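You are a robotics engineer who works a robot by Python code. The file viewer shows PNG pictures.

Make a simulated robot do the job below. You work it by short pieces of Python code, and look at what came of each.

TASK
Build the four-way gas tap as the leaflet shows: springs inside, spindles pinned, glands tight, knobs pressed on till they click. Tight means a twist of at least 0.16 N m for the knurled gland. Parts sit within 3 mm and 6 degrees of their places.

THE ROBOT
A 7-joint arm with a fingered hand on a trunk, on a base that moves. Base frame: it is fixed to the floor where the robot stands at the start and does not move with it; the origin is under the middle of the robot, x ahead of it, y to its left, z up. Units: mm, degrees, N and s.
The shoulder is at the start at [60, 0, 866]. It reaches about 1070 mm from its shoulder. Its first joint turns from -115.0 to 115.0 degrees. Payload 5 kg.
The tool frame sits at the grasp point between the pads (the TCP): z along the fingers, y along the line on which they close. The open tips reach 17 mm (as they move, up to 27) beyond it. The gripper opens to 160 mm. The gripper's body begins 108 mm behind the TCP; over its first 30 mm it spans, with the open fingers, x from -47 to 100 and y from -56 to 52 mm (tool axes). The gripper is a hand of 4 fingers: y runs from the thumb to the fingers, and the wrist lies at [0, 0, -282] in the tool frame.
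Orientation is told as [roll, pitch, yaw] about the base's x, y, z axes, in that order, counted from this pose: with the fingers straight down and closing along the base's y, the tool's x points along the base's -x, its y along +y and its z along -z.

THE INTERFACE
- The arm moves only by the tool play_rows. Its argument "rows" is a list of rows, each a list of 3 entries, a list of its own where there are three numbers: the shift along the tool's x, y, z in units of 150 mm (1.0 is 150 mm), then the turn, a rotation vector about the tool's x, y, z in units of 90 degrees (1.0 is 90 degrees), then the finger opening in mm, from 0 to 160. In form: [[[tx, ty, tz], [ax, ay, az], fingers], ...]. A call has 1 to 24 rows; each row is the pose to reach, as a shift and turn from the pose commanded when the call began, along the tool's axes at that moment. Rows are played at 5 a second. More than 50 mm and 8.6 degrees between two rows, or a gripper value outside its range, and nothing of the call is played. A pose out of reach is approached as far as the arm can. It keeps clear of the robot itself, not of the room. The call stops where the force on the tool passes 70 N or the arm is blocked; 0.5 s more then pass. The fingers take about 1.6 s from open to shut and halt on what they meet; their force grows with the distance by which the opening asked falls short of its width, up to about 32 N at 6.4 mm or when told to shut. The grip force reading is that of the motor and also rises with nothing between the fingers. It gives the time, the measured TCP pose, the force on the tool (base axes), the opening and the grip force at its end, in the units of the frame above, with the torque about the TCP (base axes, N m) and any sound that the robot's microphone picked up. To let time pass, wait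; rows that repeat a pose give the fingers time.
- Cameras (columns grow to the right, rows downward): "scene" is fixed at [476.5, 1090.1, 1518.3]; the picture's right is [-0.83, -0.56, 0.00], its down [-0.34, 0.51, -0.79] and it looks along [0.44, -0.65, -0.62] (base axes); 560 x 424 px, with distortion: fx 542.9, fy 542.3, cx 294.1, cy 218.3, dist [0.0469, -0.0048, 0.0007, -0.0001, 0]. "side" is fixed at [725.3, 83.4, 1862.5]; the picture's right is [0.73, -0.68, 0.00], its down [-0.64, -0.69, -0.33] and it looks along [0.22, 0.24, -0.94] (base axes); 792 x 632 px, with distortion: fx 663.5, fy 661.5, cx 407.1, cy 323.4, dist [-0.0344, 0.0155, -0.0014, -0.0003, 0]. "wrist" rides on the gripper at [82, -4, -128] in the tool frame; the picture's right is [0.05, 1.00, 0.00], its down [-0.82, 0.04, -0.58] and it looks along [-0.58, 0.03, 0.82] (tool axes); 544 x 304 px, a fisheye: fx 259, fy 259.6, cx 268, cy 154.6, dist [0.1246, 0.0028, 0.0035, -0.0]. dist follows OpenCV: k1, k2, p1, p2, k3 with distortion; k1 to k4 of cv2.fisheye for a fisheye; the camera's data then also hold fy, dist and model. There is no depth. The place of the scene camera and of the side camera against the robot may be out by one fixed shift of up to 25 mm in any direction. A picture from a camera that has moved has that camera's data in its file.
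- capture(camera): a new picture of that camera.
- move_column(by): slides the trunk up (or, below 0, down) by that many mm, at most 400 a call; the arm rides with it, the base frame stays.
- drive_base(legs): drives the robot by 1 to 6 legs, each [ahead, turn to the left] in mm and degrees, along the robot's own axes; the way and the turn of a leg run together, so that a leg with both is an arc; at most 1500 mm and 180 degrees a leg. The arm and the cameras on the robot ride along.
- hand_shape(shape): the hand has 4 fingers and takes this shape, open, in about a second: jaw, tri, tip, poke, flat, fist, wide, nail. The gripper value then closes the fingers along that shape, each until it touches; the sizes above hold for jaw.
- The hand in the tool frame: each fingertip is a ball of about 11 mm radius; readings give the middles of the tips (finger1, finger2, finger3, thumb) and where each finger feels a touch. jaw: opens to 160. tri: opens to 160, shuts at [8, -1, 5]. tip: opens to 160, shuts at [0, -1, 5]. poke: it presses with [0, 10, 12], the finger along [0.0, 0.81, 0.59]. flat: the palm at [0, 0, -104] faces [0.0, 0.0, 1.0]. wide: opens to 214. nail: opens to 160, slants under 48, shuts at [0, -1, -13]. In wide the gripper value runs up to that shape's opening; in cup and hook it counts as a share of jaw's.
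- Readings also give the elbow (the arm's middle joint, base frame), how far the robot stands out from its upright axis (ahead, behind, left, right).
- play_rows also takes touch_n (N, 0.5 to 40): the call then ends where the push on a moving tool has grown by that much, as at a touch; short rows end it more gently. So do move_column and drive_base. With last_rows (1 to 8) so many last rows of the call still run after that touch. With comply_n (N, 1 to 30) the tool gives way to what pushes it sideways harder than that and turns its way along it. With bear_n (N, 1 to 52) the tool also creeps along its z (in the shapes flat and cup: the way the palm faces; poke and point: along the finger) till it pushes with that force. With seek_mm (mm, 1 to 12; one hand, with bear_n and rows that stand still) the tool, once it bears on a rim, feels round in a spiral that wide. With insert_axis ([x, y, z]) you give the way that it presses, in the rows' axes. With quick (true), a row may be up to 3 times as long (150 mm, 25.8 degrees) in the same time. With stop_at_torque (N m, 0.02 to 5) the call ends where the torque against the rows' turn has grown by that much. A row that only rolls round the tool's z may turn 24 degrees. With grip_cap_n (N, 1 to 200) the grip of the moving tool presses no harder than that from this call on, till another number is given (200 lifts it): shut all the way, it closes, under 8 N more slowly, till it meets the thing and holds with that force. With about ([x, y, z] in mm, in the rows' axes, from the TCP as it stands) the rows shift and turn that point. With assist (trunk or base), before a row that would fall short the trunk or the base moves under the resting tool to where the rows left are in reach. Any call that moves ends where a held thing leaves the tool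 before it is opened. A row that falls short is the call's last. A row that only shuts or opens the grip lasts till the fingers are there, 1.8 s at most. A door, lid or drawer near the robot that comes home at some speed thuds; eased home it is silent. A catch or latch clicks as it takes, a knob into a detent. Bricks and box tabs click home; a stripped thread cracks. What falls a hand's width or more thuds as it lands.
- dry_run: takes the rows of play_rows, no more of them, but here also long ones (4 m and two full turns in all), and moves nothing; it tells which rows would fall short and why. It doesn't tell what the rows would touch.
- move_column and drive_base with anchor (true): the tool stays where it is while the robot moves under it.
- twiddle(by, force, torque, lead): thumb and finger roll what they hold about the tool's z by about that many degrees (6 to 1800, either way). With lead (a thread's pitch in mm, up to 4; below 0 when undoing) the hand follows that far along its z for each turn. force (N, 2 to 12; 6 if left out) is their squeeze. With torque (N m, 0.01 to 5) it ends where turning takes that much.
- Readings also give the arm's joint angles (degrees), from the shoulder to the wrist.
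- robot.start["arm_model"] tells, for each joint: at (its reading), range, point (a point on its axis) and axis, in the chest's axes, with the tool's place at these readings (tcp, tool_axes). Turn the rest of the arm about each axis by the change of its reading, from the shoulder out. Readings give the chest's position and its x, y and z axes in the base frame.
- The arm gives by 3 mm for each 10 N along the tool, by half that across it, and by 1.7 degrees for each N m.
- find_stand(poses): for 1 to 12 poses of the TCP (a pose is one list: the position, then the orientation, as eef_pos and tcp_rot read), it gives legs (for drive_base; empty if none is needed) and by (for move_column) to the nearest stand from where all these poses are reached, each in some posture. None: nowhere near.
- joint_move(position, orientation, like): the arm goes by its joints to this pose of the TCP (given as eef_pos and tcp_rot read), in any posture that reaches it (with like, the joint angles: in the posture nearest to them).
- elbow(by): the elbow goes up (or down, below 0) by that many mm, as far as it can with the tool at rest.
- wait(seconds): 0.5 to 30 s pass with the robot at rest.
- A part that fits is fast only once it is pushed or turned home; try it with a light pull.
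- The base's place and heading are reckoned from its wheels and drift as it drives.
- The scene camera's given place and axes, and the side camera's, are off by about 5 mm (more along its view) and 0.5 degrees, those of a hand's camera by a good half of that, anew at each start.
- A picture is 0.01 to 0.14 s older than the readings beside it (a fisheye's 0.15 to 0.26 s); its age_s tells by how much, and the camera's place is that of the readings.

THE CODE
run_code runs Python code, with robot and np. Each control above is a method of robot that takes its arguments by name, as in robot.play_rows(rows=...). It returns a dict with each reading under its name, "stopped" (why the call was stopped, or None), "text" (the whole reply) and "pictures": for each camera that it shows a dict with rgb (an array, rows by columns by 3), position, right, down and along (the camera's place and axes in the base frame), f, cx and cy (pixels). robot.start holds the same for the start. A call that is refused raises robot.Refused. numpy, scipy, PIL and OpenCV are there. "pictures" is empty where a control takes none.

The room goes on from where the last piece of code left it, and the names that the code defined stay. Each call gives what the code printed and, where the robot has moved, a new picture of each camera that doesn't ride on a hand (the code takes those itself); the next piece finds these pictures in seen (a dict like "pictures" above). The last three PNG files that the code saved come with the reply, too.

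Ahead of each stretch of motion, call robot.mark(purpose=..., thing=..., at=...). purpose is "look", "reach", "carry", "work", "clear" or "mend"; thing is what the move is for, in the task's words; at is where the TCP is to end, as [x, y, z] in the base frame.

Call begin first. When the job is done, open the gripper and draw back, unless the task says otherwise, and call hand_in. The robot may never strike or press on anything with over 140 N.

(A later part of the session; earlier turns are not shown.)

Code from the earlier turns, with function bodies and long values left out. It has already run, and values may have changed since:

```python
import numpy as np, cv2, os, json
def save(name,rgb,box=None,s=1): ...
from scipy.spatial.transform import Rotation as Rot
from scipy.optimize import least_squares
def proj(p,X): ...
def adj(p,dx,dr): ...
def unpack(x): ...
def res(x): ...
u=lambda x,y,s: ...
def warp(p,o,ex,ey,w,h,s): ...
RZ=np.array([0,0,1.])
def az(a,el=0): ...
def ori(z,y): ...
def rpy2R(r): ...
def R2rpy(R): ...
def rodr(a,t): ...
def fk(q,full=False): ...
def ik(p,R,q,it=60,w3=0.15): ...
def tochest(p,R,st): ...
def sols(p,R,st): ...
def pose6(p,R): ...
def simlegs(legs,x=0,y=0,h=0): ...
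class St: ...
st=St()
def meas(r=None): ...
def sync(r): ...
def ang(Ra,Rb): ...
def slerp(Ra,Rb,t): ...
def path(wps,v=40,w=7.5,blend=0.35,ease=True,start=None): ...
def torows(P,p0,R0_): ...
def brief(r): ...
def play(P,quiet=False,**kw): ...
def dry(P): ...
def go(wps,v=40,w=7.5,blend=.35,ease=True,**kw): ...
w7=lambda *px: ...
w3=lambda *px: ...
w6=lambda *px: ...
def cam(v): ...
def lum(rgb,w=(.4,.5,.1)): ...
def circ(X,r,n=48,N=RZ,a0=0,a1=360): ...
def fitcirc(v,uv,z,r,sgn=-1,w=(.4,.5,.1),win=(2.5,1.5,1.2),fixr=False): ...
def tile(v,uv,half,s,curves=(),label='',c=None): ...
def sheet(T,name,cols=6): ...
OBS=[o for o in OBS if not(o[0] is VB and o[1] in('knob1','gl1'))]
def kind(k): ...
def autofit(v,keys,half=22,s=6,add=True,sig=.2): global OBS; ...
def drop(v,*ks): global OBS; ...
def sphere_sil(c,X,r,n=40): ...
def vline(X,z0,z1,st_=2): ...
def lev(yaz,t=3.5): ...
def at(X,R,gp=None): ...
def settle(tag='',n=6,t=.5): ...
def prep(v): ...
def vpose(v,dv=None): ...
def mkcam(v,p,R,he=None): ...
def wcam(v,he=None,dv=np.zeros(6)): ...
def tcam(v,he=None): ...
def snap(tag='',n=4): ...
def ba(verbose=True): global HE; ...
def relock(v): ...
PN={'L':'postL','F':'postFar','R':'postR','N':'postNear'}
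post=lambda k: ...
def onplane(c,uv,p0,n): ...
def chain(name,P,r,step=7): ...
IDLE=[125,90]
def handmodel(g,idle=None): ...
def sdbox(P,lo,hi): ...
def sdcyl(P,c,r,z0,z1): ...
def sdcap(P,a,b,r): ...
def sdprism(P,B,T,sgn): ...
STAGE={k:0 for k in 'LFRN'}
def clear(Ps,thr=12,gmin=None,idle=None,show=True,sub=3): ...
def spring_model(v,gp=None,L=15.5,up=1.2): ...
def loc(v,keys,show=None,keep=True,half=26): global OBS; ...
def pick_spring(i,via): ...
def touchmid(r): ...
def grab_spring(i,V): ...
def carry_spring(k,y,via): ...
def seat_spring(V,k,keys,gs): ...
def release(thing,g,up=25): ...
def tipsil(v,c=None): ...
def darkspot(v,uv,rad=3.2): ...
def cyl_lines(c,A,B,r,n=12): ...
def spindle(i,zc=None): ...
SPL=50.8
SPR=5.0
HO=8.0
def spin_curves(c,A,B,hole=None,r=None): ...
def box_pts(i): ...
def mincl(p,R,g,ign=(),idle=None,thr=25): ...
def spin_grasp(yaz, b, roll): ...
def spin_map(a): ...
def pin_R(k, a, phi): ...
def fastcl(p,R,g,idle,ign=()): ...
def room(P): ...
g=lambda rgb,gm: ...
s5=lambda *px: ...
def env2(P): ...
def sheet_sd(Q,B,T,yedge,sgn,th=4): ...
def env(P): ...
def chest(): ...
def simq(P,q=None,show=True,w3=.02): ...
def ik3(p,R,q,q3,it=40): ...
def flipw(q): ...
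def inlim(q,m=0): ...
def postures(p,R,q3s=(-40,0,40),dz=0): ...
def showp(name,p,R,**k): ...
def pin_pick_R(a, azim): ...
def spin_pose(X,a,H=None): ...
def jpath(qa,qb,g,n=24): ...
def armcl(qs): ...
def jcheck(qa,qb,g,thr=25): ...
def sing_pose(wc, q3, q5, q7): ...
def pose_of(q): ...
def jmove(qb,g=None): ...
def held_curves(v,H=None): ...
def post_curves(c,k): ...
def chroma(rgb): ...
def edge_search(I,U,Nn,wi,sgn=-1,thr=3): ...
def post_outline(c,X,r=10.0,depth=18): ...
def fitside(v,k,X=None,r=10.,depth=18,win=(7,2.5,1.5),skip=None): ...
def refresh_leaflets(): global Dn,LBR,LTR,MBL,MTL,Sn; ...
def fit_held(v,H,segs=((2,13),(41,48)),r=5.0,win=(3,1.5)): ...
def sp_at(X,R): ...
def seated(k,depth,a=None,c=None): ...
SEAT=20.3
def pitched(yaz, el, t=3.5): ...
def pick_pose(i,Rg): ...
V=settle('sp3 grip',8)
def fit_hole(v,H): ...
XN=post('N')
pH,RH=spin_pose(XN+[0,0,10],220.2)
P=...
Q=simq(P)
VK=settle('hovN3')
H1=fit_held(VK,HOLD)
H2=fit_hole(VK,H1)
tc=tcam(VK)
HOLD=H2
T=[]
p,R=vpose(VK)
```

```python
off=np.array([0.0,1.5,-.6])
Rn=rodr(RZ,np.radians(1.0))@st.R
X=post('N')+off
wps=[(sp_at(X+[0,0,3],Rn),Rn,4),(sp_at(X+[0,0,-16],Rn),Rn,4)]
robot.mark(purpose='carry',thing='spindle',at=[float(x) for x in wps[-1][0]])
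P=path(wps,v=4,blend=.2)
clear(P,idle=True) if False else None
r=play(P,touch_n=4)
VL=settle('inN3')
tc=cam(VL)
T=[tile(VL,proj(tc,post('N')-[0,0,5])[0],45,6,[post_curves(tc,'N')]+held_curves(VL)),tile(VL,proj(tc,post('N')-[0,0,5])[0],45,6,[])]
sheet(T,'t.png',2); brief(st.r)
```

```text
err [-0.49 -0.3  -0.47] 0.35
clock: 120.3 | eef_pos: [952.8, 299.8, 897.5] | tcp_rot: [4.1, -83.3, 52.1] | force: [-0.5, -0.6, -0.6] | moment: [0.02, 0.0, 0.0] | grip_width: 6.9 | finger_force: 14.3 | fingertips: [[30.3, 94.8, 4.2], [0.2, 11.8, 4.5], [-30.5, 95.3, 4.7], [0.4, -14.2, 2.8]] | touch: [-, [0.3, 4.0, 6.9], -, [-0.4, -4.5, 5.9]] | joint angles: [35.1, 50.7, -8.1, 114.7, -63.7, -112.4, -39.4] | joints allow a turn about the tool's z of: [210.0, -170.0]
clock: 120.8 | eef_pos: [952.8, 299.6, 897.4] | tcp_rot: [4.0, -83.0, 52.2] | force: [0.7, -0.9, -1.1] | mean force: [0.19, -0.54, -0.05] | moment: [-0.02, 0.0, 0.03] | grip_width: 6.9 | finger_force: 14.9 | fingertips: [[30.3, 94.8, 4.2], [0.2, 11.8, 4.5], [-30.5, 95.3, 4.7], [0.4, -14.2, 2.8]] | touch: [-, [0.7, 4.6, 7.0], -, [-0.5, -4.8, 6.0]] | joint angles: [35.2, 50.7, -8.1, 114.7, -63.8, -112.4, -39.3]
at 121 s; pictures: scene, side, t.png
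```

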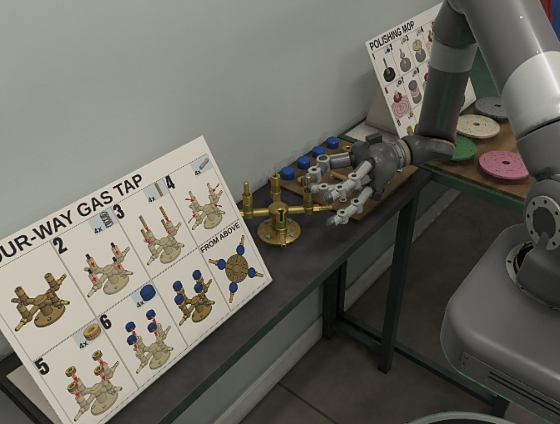

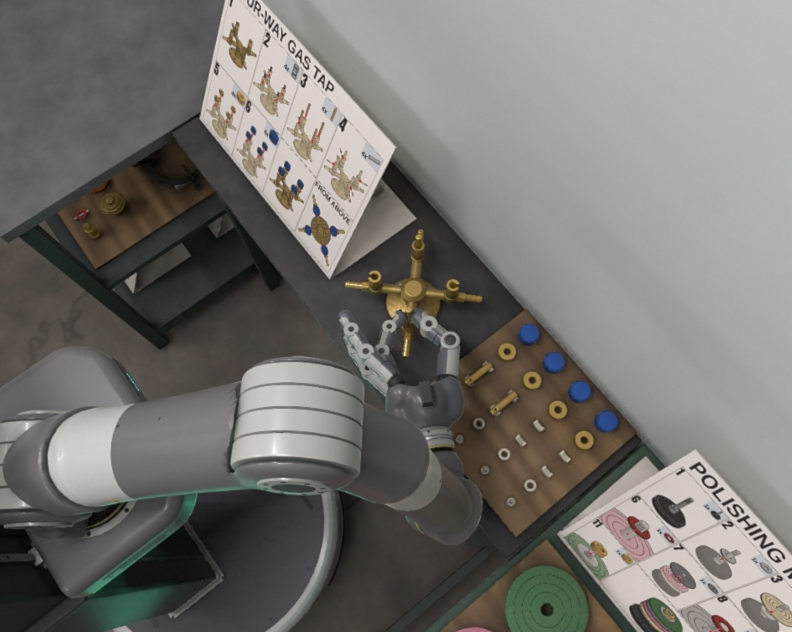

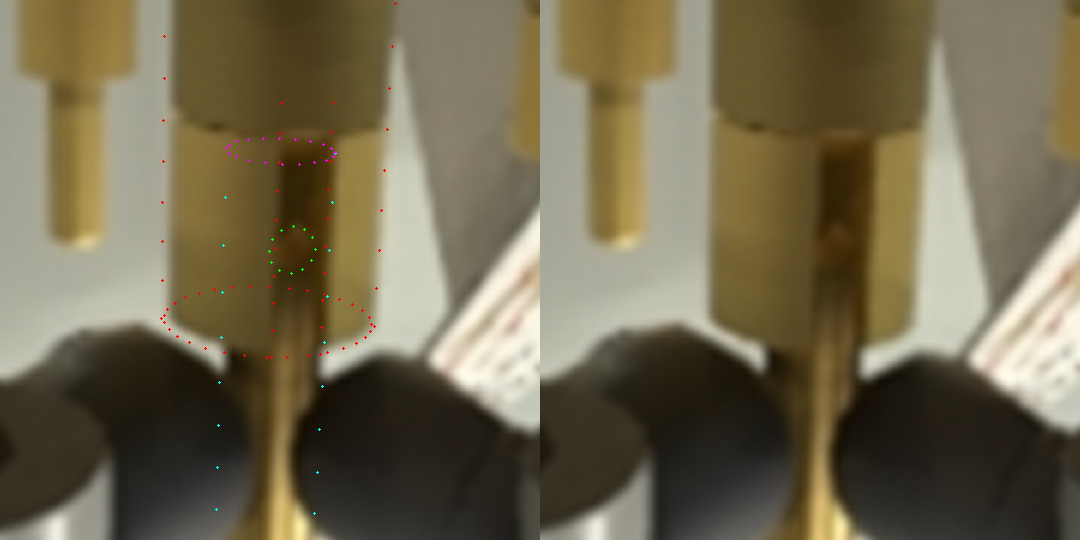

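```python
r=release('spindle',24)
VM=settle('relN3',n=10,t=.5)
uv,t=fitside(VM,'postNear')
tc=cam(VM); tc=dict(tc); d=uv-proj(tc,post('N'))[0]; tc['cx']+=d[0]; tc['cy']+=d[1]
def gam(v,g=.55):
    w=dict(v); w['rgb']=(255*np.clip(v['rgb']/255.*1.3,0,1)**g).astype(np.uint8); return w
u0=proj(tc,post('N')+[0,0,2])[0]
T=[tile(VM,u0,55,5,[post_curves(tc,'N')]+seated('N',SEAT,c=tc),c=tc),tile(gam(VM),u0,55,5,[],c=tc)]
sheet(T,'t.png',2); brief(st.r)
```

```text
postNear shift [ 0.3  -1.03 -0.26] 27 0.1
clock: 122.8 | eef_pos: [952.9, 299.8, 897.4] | tcp_rot: [4.0, -83.1, 52.1] | force: [-0.5, 0.2, -0.4] | mean force: [0.1, 0.09, 0.25] | moment: [0.01, -0.01, -0.01] | grip_width: 24.8 | finger_force: 0.1 | fingertips: [[30.2, 121.6, -13.0], [0.5, 22.4, 6.0], [-29.8, 124.1, -14.4], [-0.5, -23.8, 4.0]] | joint angles: [35.2, 50.7, -8.1, 114.7, -63.8, -112.4, -39.3]
at 123 s; pictures: scene, side, t.png
```

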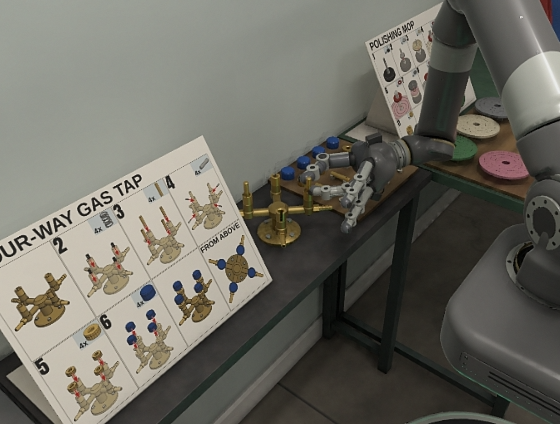

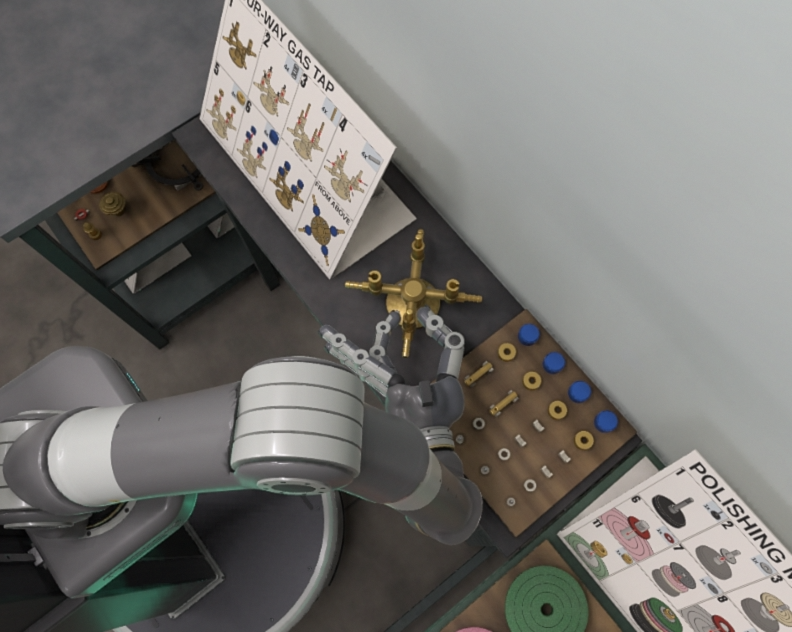

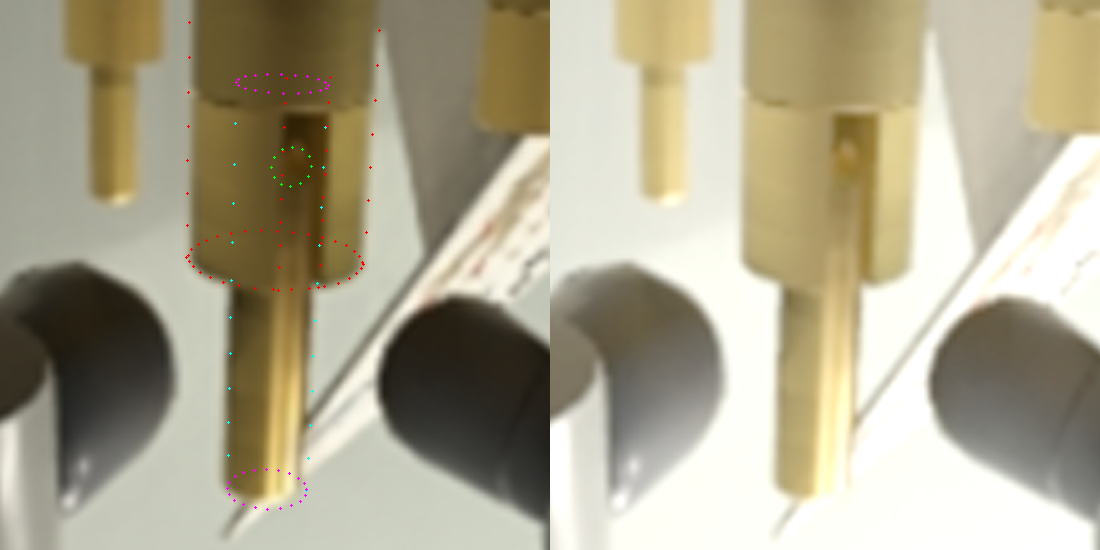

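```python
STAGE['N']=1
y0=np.degrees(np.arctan2(st.R[1,1],st.R[0,1])); print(y0)
XN=post('N')+[0,0,21]
y1=125.
R1=lev(y1); R2=lev(y1+90)
wps=[(at(post('N')+[0,0,19],pitched(y0-4,25)),pitched(y0-4,25),32),(at(XN,pitched(y0-12,58)),pitched(y0-12,58),30),(at(XN,R1),R1,22)]
P=path(wps); clear(P,thr=14); print(dry(P)); Q=simq(P)
# carry
sp,sR=st.p,st.R
XR=post('R')+[0,0,21]
P2=path([(at(XN+[0,0,27],R1),R1,4),(at((XN+XR)/2+[0,0,40],lev(y1+45)),lev(y1+45),4),(at(XR+[0,0,SEAT+8],R2),R2,4)],start=(P[-1][0],P[-1][1],4))
st.p,st.R=P[-1][0],P[-1][1]; STAGE['N']=0
clear(P2+[(at(XR,R2),R2,4)],thr=14,gmin=9); st.p,st.R=sp,sR; STAGE['N']=1
simq(P2,Q[-1][:7]); print(mincl(at(XR,R2),R2,24))
print(IDLE)
```

```text
146.0638480447401
clear: tipT-postN 5.8@12, tipF-postN 5.9@12
every row is in reach
fingertips at the last pose, as now bent (base frame): [[863.0, 386.0, 931.0], [945.0, 323.0, 906.0], [911.0, 422.0, 933.0], [971.0, 285.0, 905.0]]
0 [39, 47, -3, 116, -71, -103, -42, 0]
3 [28, 32, -10, 122, -84, -81, -36, 0]
6 [9, 22, -21, 123, -102, -60, -19, 0]
9 [-31, 29, -56, 117, -113, -64, 9, 0]
12 [-46, 48, -74, 110, -105, -81, 24, 0]
clear: tipT-postR 10.5@15, tipF-postR 11.0@15
0 [-47, 47, -76, 109, -105, -83, 26, 0]
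3 [-45, 48, -75, 105, -106, -87, 11, 0]
6 [-43, 49, -74, 100, -106, -89, -7, 0]
9 [-41, 51, -73, 96, -106, -89, -26, 0]
12 [-40, 53, -72, 92, -105, -89, -46, 0]
14 [-39, 53, -71, 91, -105, -89, -52, 0]
[('tipT-postR', 13.3), ('tipF-postR', 14.4), ('idle-postN', 16.3)]
[125, 90]
at 123 s; pictures: scene, side
```

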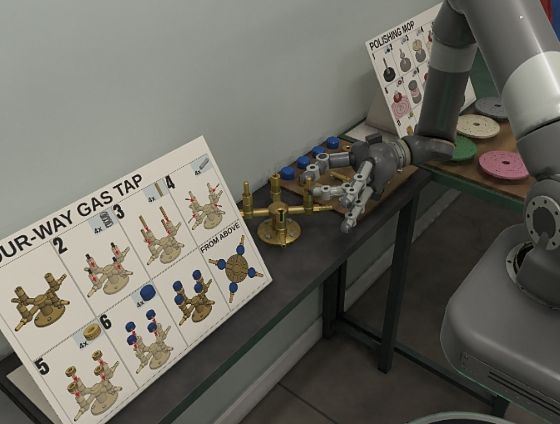

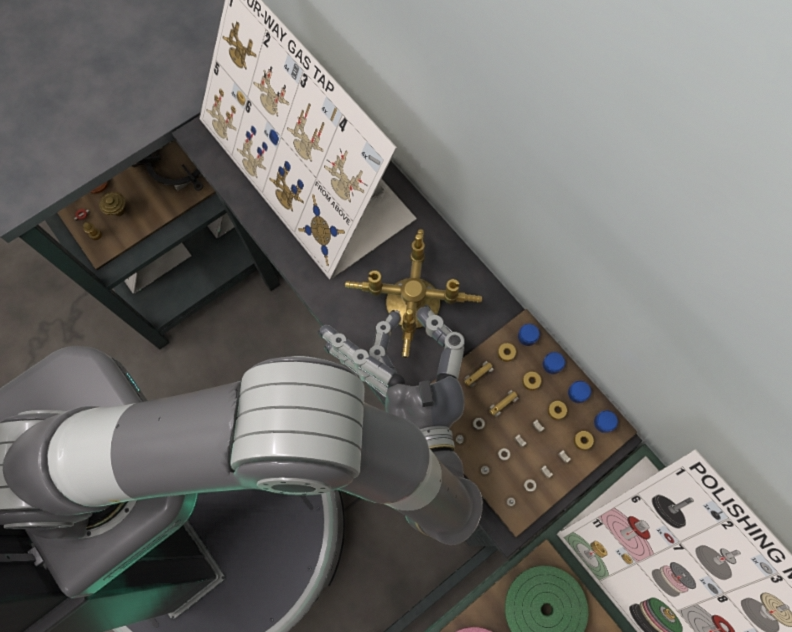

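```python
robot.mark(purpose='reach',thing='spindle',at=[float(x) for x in P[-1][0]])
r=play(P)
VN_=settle('regN3',n=8)
try: loc(VN_,['hub','postL','postR','postFar'] ,None,keep=False) if False else None
except Exception as e: print(e)
uv,t=fitside(VN_,'postNear')
tc=cam(VN_)
u0=proj(tc,post('N')+[0,0,5])[0]
T=[tile(VN_,u0,55,5,[post_curves(tc,'N')]+seated('N',SEAT,c=tc)+tipsil(VN_)[:1],c=tc),tile(gam(VN_),u0,55,5,[],c=tc)]
sheet(T,'t.png',2); save('w.png',VN_['rgb'],s=2); brief(st.r)
```

```text
err [-0.27 -1.39  0.79] 0.25
clock: 125.9 | eef_pos: [957.3, 303.8, 911.2] | tcp_rot: [3.4, 0.2, 35.1] | force: [-0.3, -0.3, 0.8] | moment: [0.03, 0.0, 0.0] | grip_width: 22.7 | finger_force: 0.1 | fingertips: [[30.0, 124.8, -14.4], [0.2, 21.5, 6.5], [-29.9, 122.4, -12.4], [-0.5, -23.8, 4.0]] | joint angles: [-28.1, 29.2, -45.2, 110.0, -135.1, -64.3, 37.1] | joints allow a turn about the tool's z of: [150.0, -230.0]
postNear shift [-6.02  0.54  0.63] 15 0.27
clock: 126.4 | eef_pos: [957.3, 304.3, 911.0] | tcp_rot: [3.4, 0.2, 35.1] | force: [-0.2, 0.4, 0.1] | mean force: [-0.01, -0.06, -0.01] | moment: [-0.01, 0.03, -0.01] | grip_width: 22.7 | finger_force: 0.1 | fingertips: [[30.0, 124.8, -14.4], [0.2, 21.5, 6.5], [-30.2, 120.0, -11.6], [-0.5, -23.8, 4.0]] | joint angles: [-28.1, 29.2, -45.2, 110.0, -135.0, -64.3, 37.0]
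at 126 s; pictures: scene, side, t.png, w.png
```

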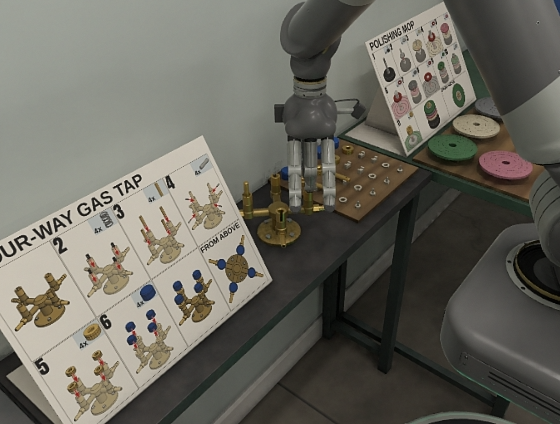

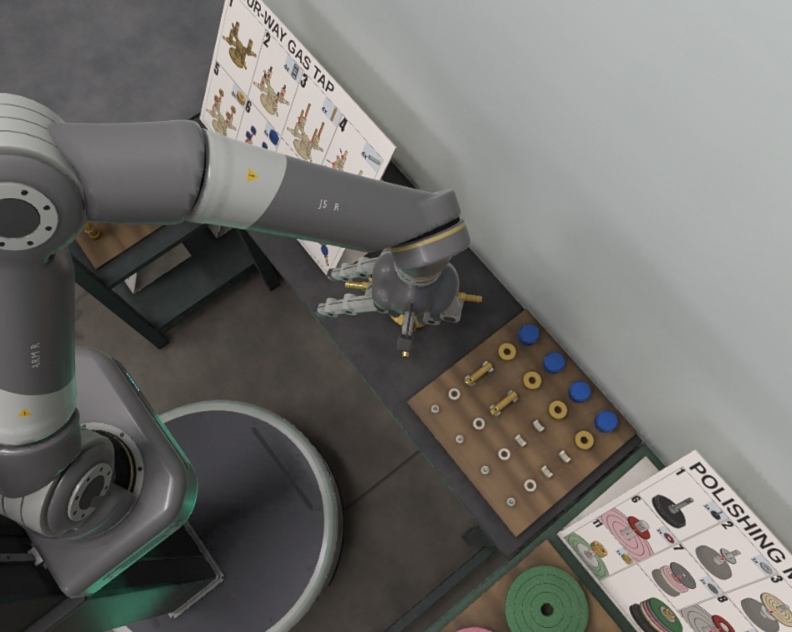

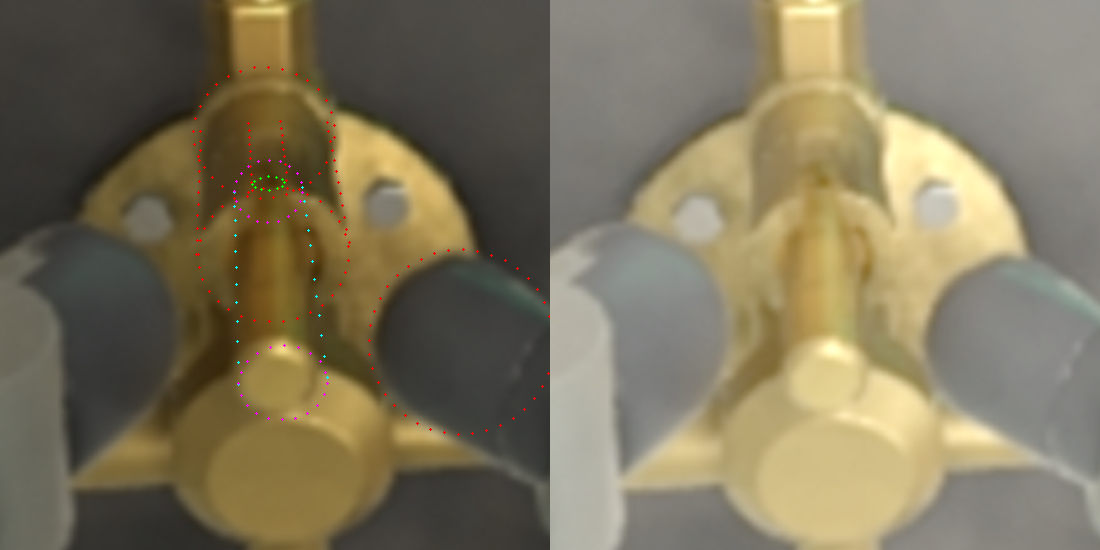

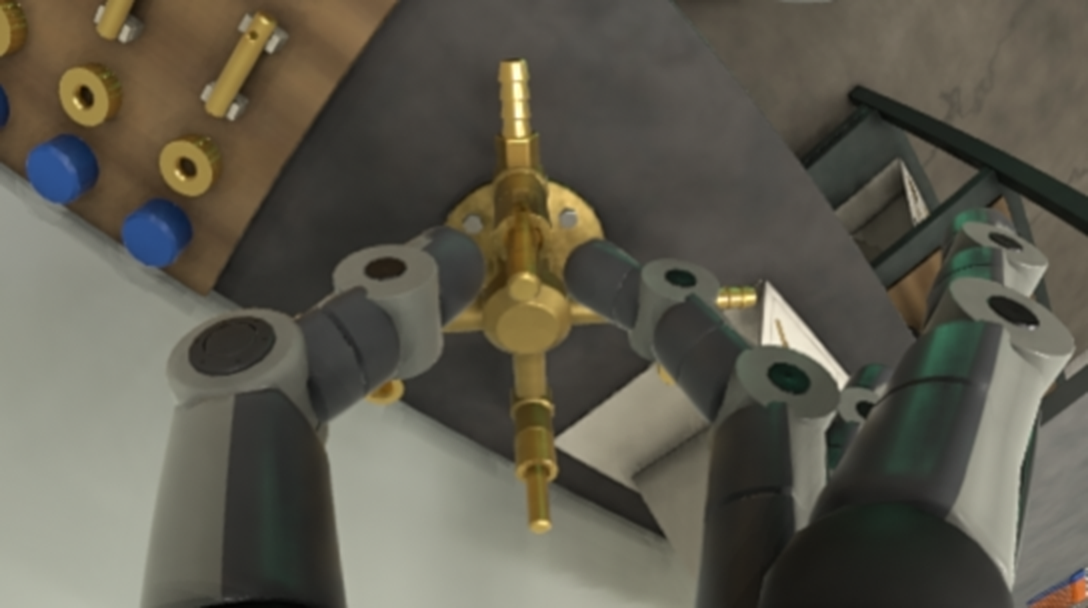

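```python
r=play([(st.p,st.R,4)]*2,grip_cap_n=14)
VO=settle('gripN3',n=6,t=.5)
tc=cam(VO); u0=proj(tc,post('N')+[0,0,5])[0]
p,R=vpose(VO)
T=[tile(VO,u0,55,5,[post_curves(tc,'N')]+seated('N',SEAT,c=tc),c=tc),tile(gam(VO),u0,55,5,[],c=tc)]
sheet(T,'t.png',2); brief(st.r); print(p-st.p)
```

```text
err [ 0.03 -0.19  1.09] 0.22
clock: 128.1 | eef_pos: [957.6, 305.0, 911.5] | tcp_rot: [3.5, 0.2, 35.1] | force: [-0.6, -0.3, 0.0] | mean force: [-0.2, 0.09, -0.04] | moment: [0.0, -0.01, 0.01] | grip_width: 7.5 | finger_force: 14.2 | fingertips: [[30.8, 105.8, -0.8], [0.2, 11.8, 4.8], [-29.8, 104.7, 1.3], [0.9, -15.2, 2.6]] | touch: [-, [0.1, 4.7, 4.9], -, [0.2, -6.1, 4.1]] | joint angles: [-28.1, 29.2, -45.2, 110.0, -135.0, -64.3, 37.0] | joints allow a turn about the tool's z of: [150.0, -230.0]
clock: 128.6 | eef_pos: [957.6, 305.0, 911.5] | tcp_rot: [3.5, 0.2, 35.1] | force: [0.1, 0.5, 0.2] | mean force: [0.05, -0.39, -0.15] | moment: [0.01, -0.01, -0.04] | grip_width: 7.5 | finger_force: 13.7 | fingertips: [[29.5, 94.5, 3.8], [0.2, 11.8, 4.8], [-29.8, 104.7, 1.3], [0.9, -15.2, 2.6]] | touch: [-, [0.1, 3.5, 4.7], -, [-0.5, -5.8, 4.1]] | joint angles: [-28.1, 29.2, -45.2, 110.0, -135.0, -64.3, 37.0]
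[ 0.14 -0.57  1.16]
at 129 s; pictures: scene, side, t.png
```

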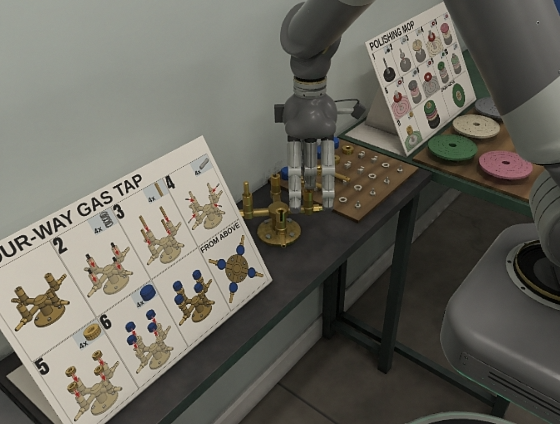

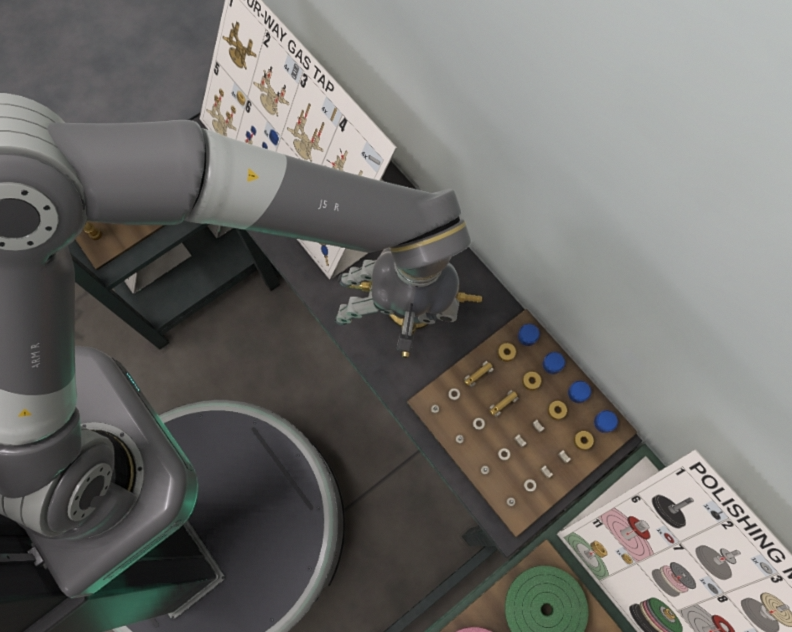

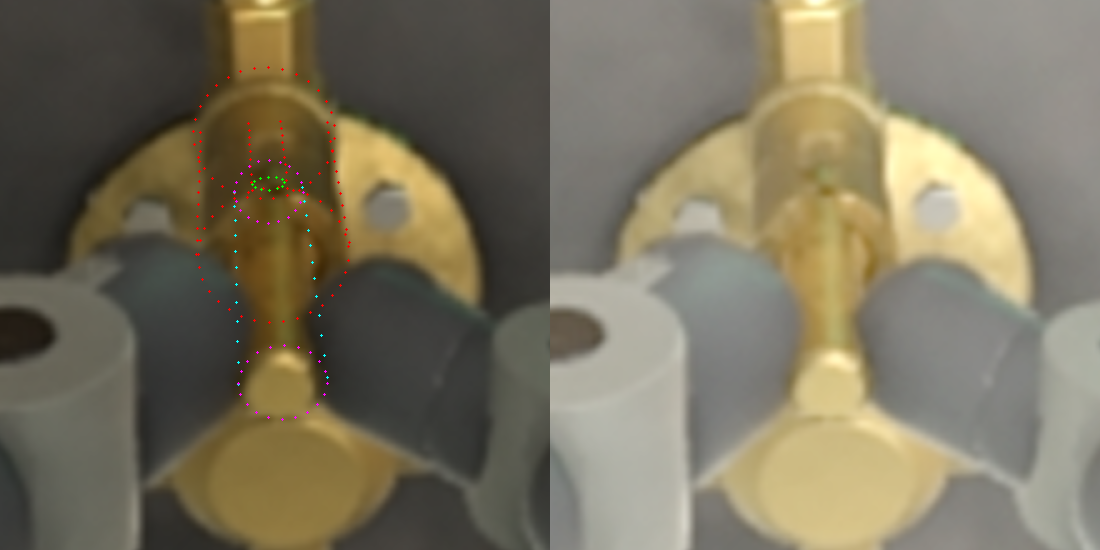

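```python
STAGE['N']=0
# spindle in tool frame from this grasp
pt,Rt=st.p+np.array([0,-.3,.8]),st.R
HV={'A':Rt.T@(post('N')-[0,0,SEAT]-pt),'ax':Rt.T@RZ,'hole':Rt.T@az(220.2)}
print(HV)
Pa=path([(st.p+[0,0,26],R1,4)],v=9,ease=False)
Pb=path([(at((XN+XR)/2+[0,0,40],lev(y1+45)),lev(y1+45),4),(at(XR+[0,0,SEAT+8],R2),R2,4)],start=Pa[-1])
P=Pa+Pb
robot.mark(purpose='carry',thing='spindle',at=[float(x) for x in at(XR,R2)])
r=play(P)
VP=settle('hovR',n=8)
tc=cam(VP); u0=proj(tc,post('R')+[0,0,15])[0]
T=[tile(VP,u0,55,5,[post_curves(tc,'R')]+held_curves(VP,HV),c=tc),tile(gam(VP),u0,55,5,[],c=tc)]
sheet(T,'t.png',2); save('w.png',VP['rgb'],s=2); brief(st.r); p,R=vpose(VP); print(p-st.p)
```

```text
{'A': array([-0.17, -3.22, 47.34]), 'ax': array([-0.  ,  0.06, -1.  ]), 'hole': array([ 1.  , -0.09, -0.01])}
err [-1.34 -0.52 -0.65] 0.22
clock: 132.3 | eef_pos: [1043.5, 296.4, 938.0] | tcp_rot: [3.5, -0.2, 125.1] | force: [-0.3, 0.6, -0.4] | moment: [0.0, 0.0, 0.0] | grip_width: 7.5 | finger_force: 14.5 | fingertips: [[29.5, 94.5, 3.8], [0.2, 11.8, 4.8], [-29.9, 105.6, 1.2], [0.9, -15.2, 2.6]] | touch: [-, [-0.2, 3.8, 5.3], -, [0.0, -5.7, 3.7]] | joint angles: [-15.7, 33.9, -29.0, 91.2, -144.8, -72.4, -36.2] | joints allow a turn about the tool's z of: [220.0, -150.0]
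clock: 132.8 | eef_pos: [1043.6, 296.4, 938.0] | tcp_rot: [3.3, -0.2, 125.0] | force: [-0.6, -1.3, -0.6] | mean force: [0.14, -0.54, -0.25] | moment: [0.01, 0.01, -0.02] | grip_width: 7.5 | finger_force: 14.0 | fingertips: [[29.5, 94.5, 3.8], [0.2, 11.8, 4.8], [-29.9, 105.6, 1.2], [0.9, -15.2, 2.6]] | touch: [-, [0.3, 4.1, 5.2], -, [0.1, -6.5, 3.5]] | joint angles: [-15.8, 33.9, -29.0, 91.3, -144.8, -72.3, -36.1]
[-1.33 -0.47  0.1 ]
at 133 s; pictures: scene, side, t.png, w.png
```

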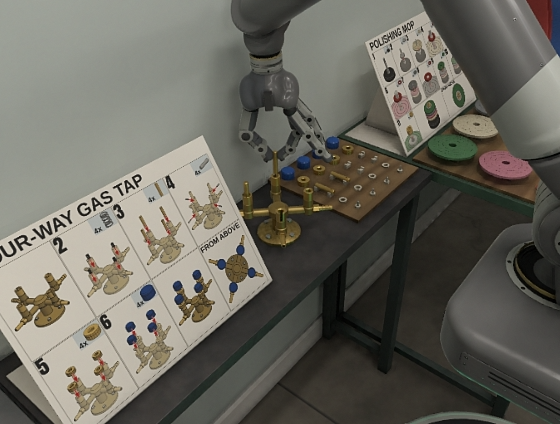

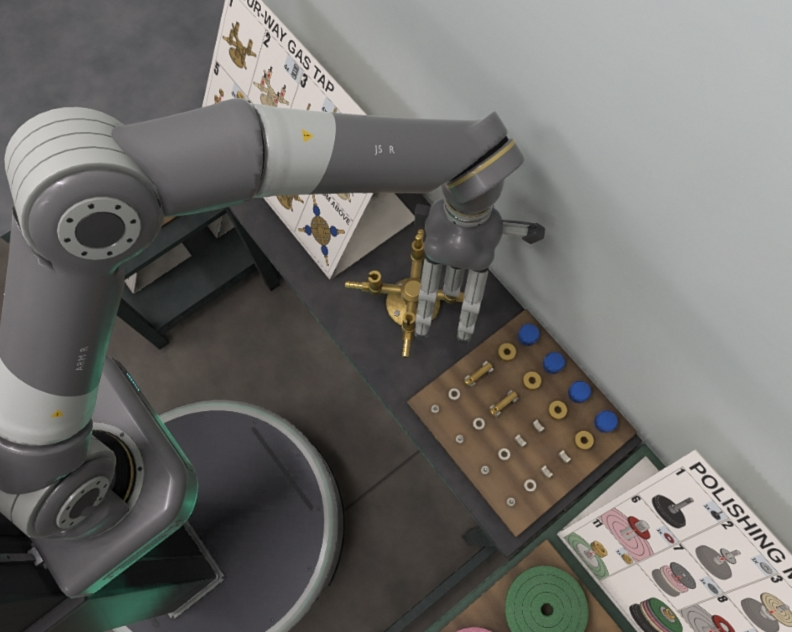

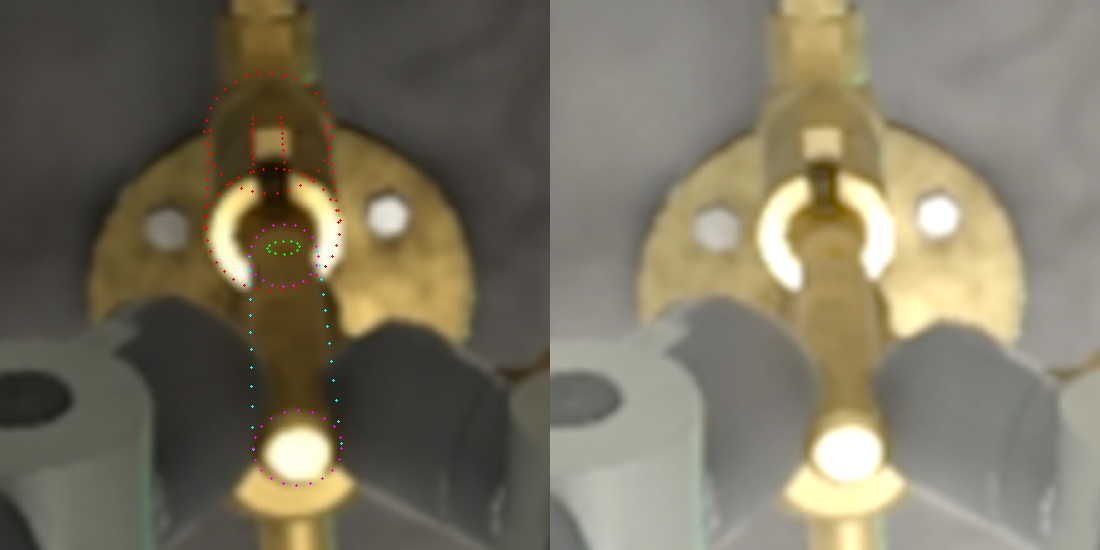

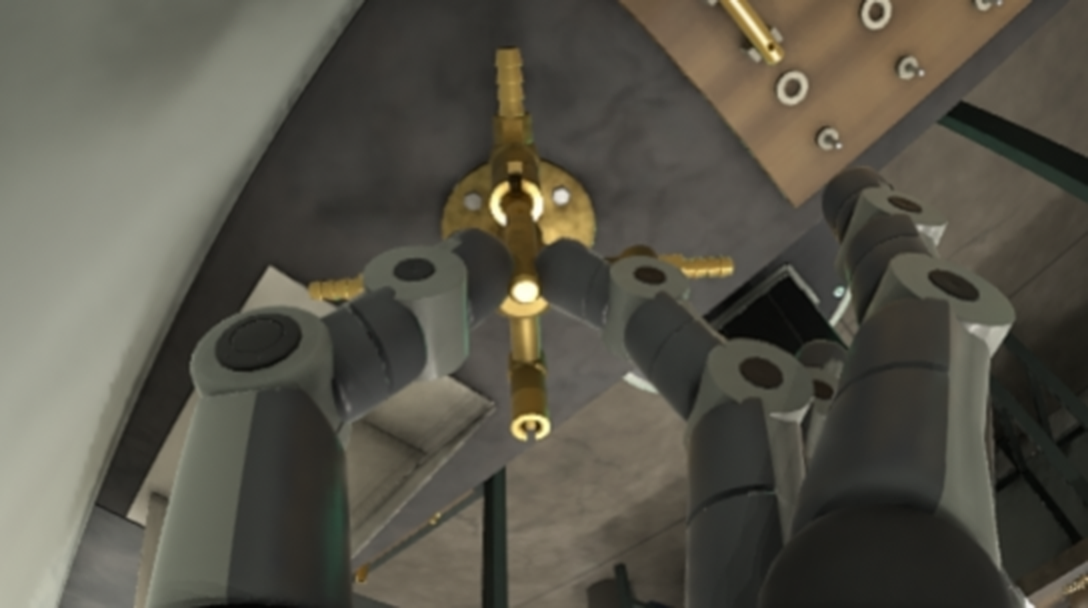

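```python
p,R=vpose(VP); A=p+R@HV['A']; e=post('R')-A; print(e)
d=np.r_[e[:2],0]
wps=[(st.p+d+[0,0,e[2]+2.5],R2,4),(st.p+d+[0,0,e[2]-(SEAT-.8)],R2,4)]
robot.mark(purpose='carry',thing='spindle',at=[float(x) for x in wps[-1][0]])
P=path(wps,v=4,blend=.2)
r=play(P,touch_n=4)
VQ=settle('inR',n=8)
tc=cam(VQ); u0=proj(tc,post('R')+[0,0,5])[0]
T=[tile(VQ,u0,55,5,[post_curves(tc,'R')]+held_curves(VQ,HV),c=tc),tile(gam(VQ),u0,55,5,[],c=tc)]
sheet(T,'t.png',2); brief(st.r); p,R=vpose(VQ); print(p+R@HV['A']-post('R'))
```

```text
[ 1.57  0.32 -7.3 ]
err [-0.51 -0.54  0.46] 0.14
clock: 134.9 | eef_pos: [1045.9, 296.7, 912.3] | tcp_rot: [3.4, -0.1, 125.0] | force: [-0.6, -0.5, -0.3] | moment: [-0.06, 0.01, 0.03] | grip_width: 7.5 | finger_force: 13.8 | fingertips: [[29.5, 94.5, 3.8], [0.2, 11.8, 4.8], [-29.9, 105.6, 1.2], [0.9, -15.2, 2.6]] | touch: [-, [-0.3, 4.3, 5.5], -, [0.2, -6.1, 4.9]] | joint angles: [-15.5, 36.1, -28.6, 92.0, -144.6, -69.0, -37.9] | joints allow a turn about the tool's z of: [220.0, -140.0]
clock: 135.4 | eef_pos: [1045.8, 296.7, 912.4] | tcp_rot: [3.4, -0.1, 125.0] | force: [-0.3, -0.9, 0.4] | mean force: [-0.65, -0.09, -0.03] | moment: [0.01, 0.03, 0.02] | grip_width: 7.5 | finger_force: 13.6 | fingertips: [[29.5, 94.5, 3.8], [0.2, 11.8, 4.8], [-29.9, 105.6, 1.2], [0.9, -15.2, 2.6]] | touch: [-, [0.7, 4.1, 5.4], -, [-0.2, -5.9, 4.3]] | joint angles: [-15.5, 36.1, -28.6, 92.1, -144.6, -69.0, -37.9]
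[  1.32   0.52 -18.69]
at 135 s; pictures: scene, side, t.png
```

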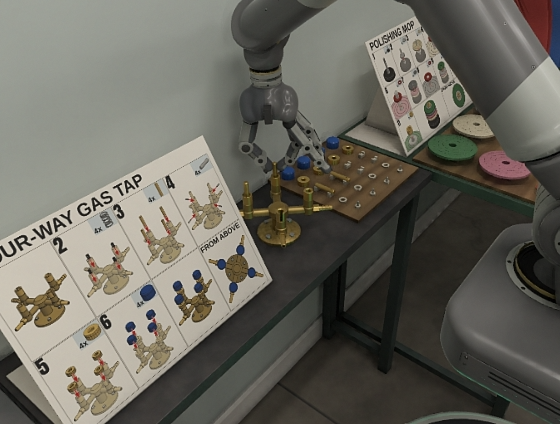

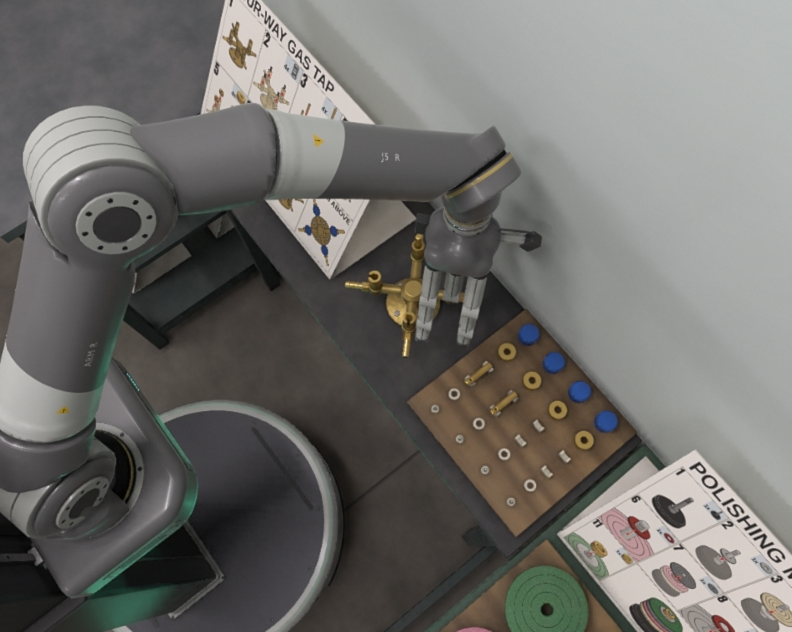

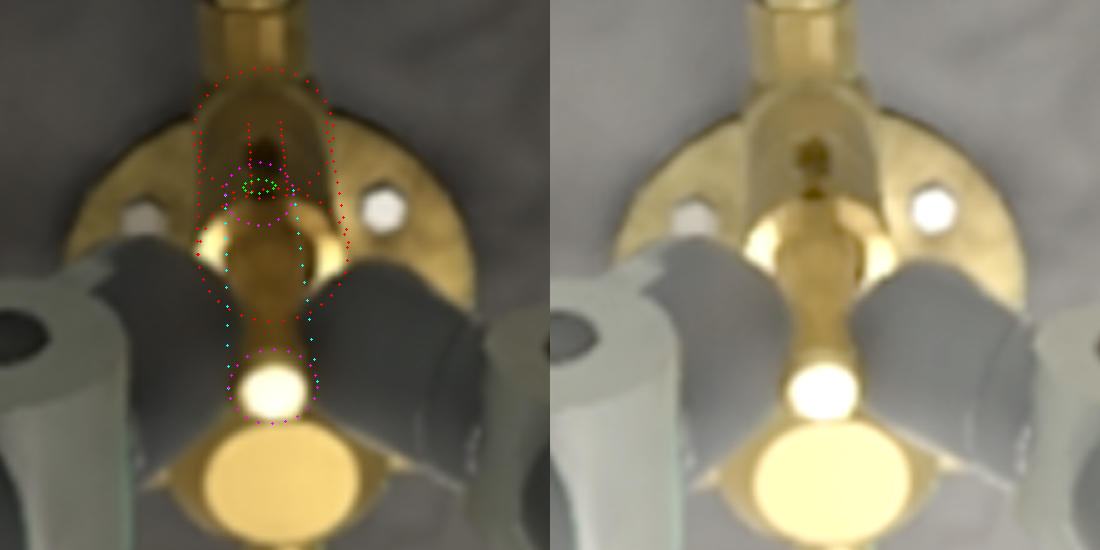

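```python
r=release('spindle',24); STAGE['R']=1
Rp=spin_grasp(85.25,7,5); p2=pick_pose(2,Rp); print(p2,mincl(p2,Rp,18,ign=[('tip','spindle2')]))
up=(st.p+[0,0,30],st.R,26)
mid=(np.array([1005,190,935.]),lev(150),24)
ab=(p2+[0,0,55],slerp(lev(100),Rp,.8),20)
P=path([up,mid,ab,(p2+[0,0,22],Rp,18)])
clear(P,thr=16); print(len(P),dry(P)); Q=simq(P)
```

```text
[993.27 115.69 810.98] [('tipT-board', 4.3), ('tipT-cradle2', 5.2), ('tipF-cradle2', 6.2)]
clear: tipF-postR 5.7@0, tipT-postR 8.5@0, tipT-spindle2 15.3@19
20 every row is in reach
fingertips at the last pose, as now bent (base frame): [[975.0, 237.0, 859.0], [995.0, 137.0, 829.0], [1035.0, 235.0, 854.0], [991.0, 92.0, 827.0]]
0 [-35, 48, -61, 91, -116, -82, -50, 0]
3 [-36, 53, -71, 91, -104, -90, -36, 0]
6 [-32, 54, -72, 92, -102, -92, -18, 0]
9 [-27, 55, -72, 92, -100, -93, 0, 0]
12 [-22, 58, -71, 90, -98, -93, 20, 0]
15 [-17, 61, -69, 88, -97, -94, 40, 0]
18 [-13, 64, -66, 85, -95, -93, 56, 0]
19 [-12, 65, -65, 85, -95, -93, 57, 0]
at 137 s; pictures: scene, side
```

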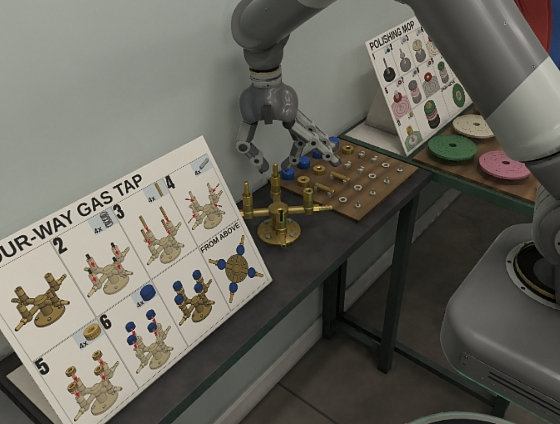

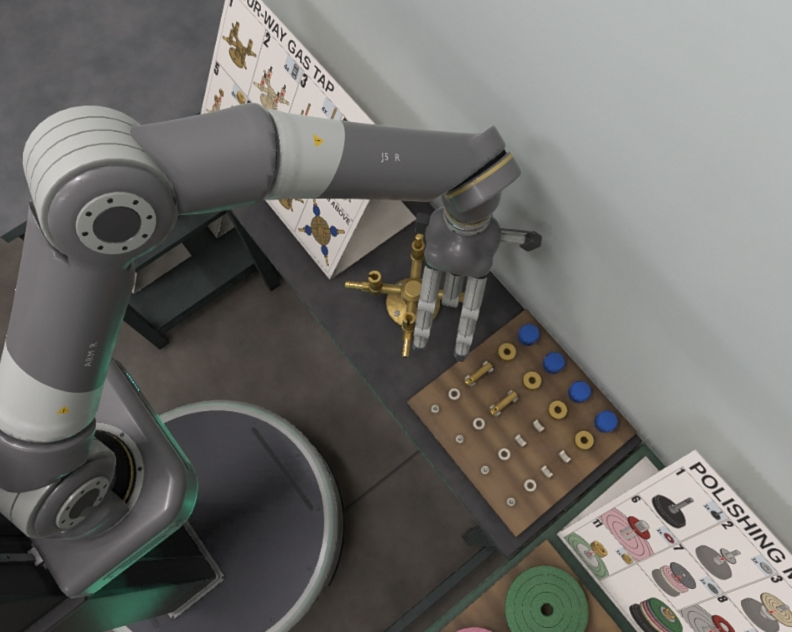

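```python
robot.mark(purpose='reach',thing='spindle',at=[float(x) for x in p2])
r=play(P)
VR=settle('hovS2',n=8)
p,R=loc(VR,['sph2','pinh2','sph3','pinh3','sph1','pinh1'],'l.png',keep=False)
tc=cam(VR); A,B=spindle(2); u0=proj(tc,(A+B)/2)[0]
T=[tile(VR,u0,55,5,spin_curves(tc,A,B,RZ),c=tc),tile(gam(VR),u0,55,5,[],c=tc)]
sheet(T,'t.png',2); save('w.png',VR['rgb'],s=2)
```

```text
err [-0.17 -0.69  0.32] 0.33
clock: 141.4 | eef_pos: [993.1, 115.0, 833.3] | tcp_rot: [5.1, 7.3, -4.1] | force: [0.6, 0.7, -0.9] | moment: [0.01, -0.01, 0.0] | grip_width: 19.0 | finger_force: 0.1 | fingertips: [[30.1, 125.2, -15.2], [-0.6, 19.0, 6.1], [-29.9, 125.3, -15.1], [0.0, -22.6, 3.7]] | joint angles: [-2.7, 54.3, -44.7, 84.1, -118.3, -80.0, 62.3] | joints allow a turn about the tool's z of: [110.0, -250.0]
loc hovS2 dv [-0.06  0.08 -0.2   0.   -0.   -0.  ] true-cmd [-0.02 -0.95  0.32] [ 0.1   0.28 -0.03] res [ 0.06 -0.01 -0.04  0.01  0.06 -0.07 -0.07  0.02 -0.    0.04 -0.01  0.  ] [('sph2', np.float64(9.12), 48), ('pinh2', np.float64(6.25), 0), ('sph3', np.float64(9.11), 48), ('pinh3', np.float64(6.25), 0), ('sph1', np.float64(9.1), 48), ('pinh1', np.float64(6.25), 0)]
at 142 s; pictures: scene, side, l.png, t.png, w.png
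```

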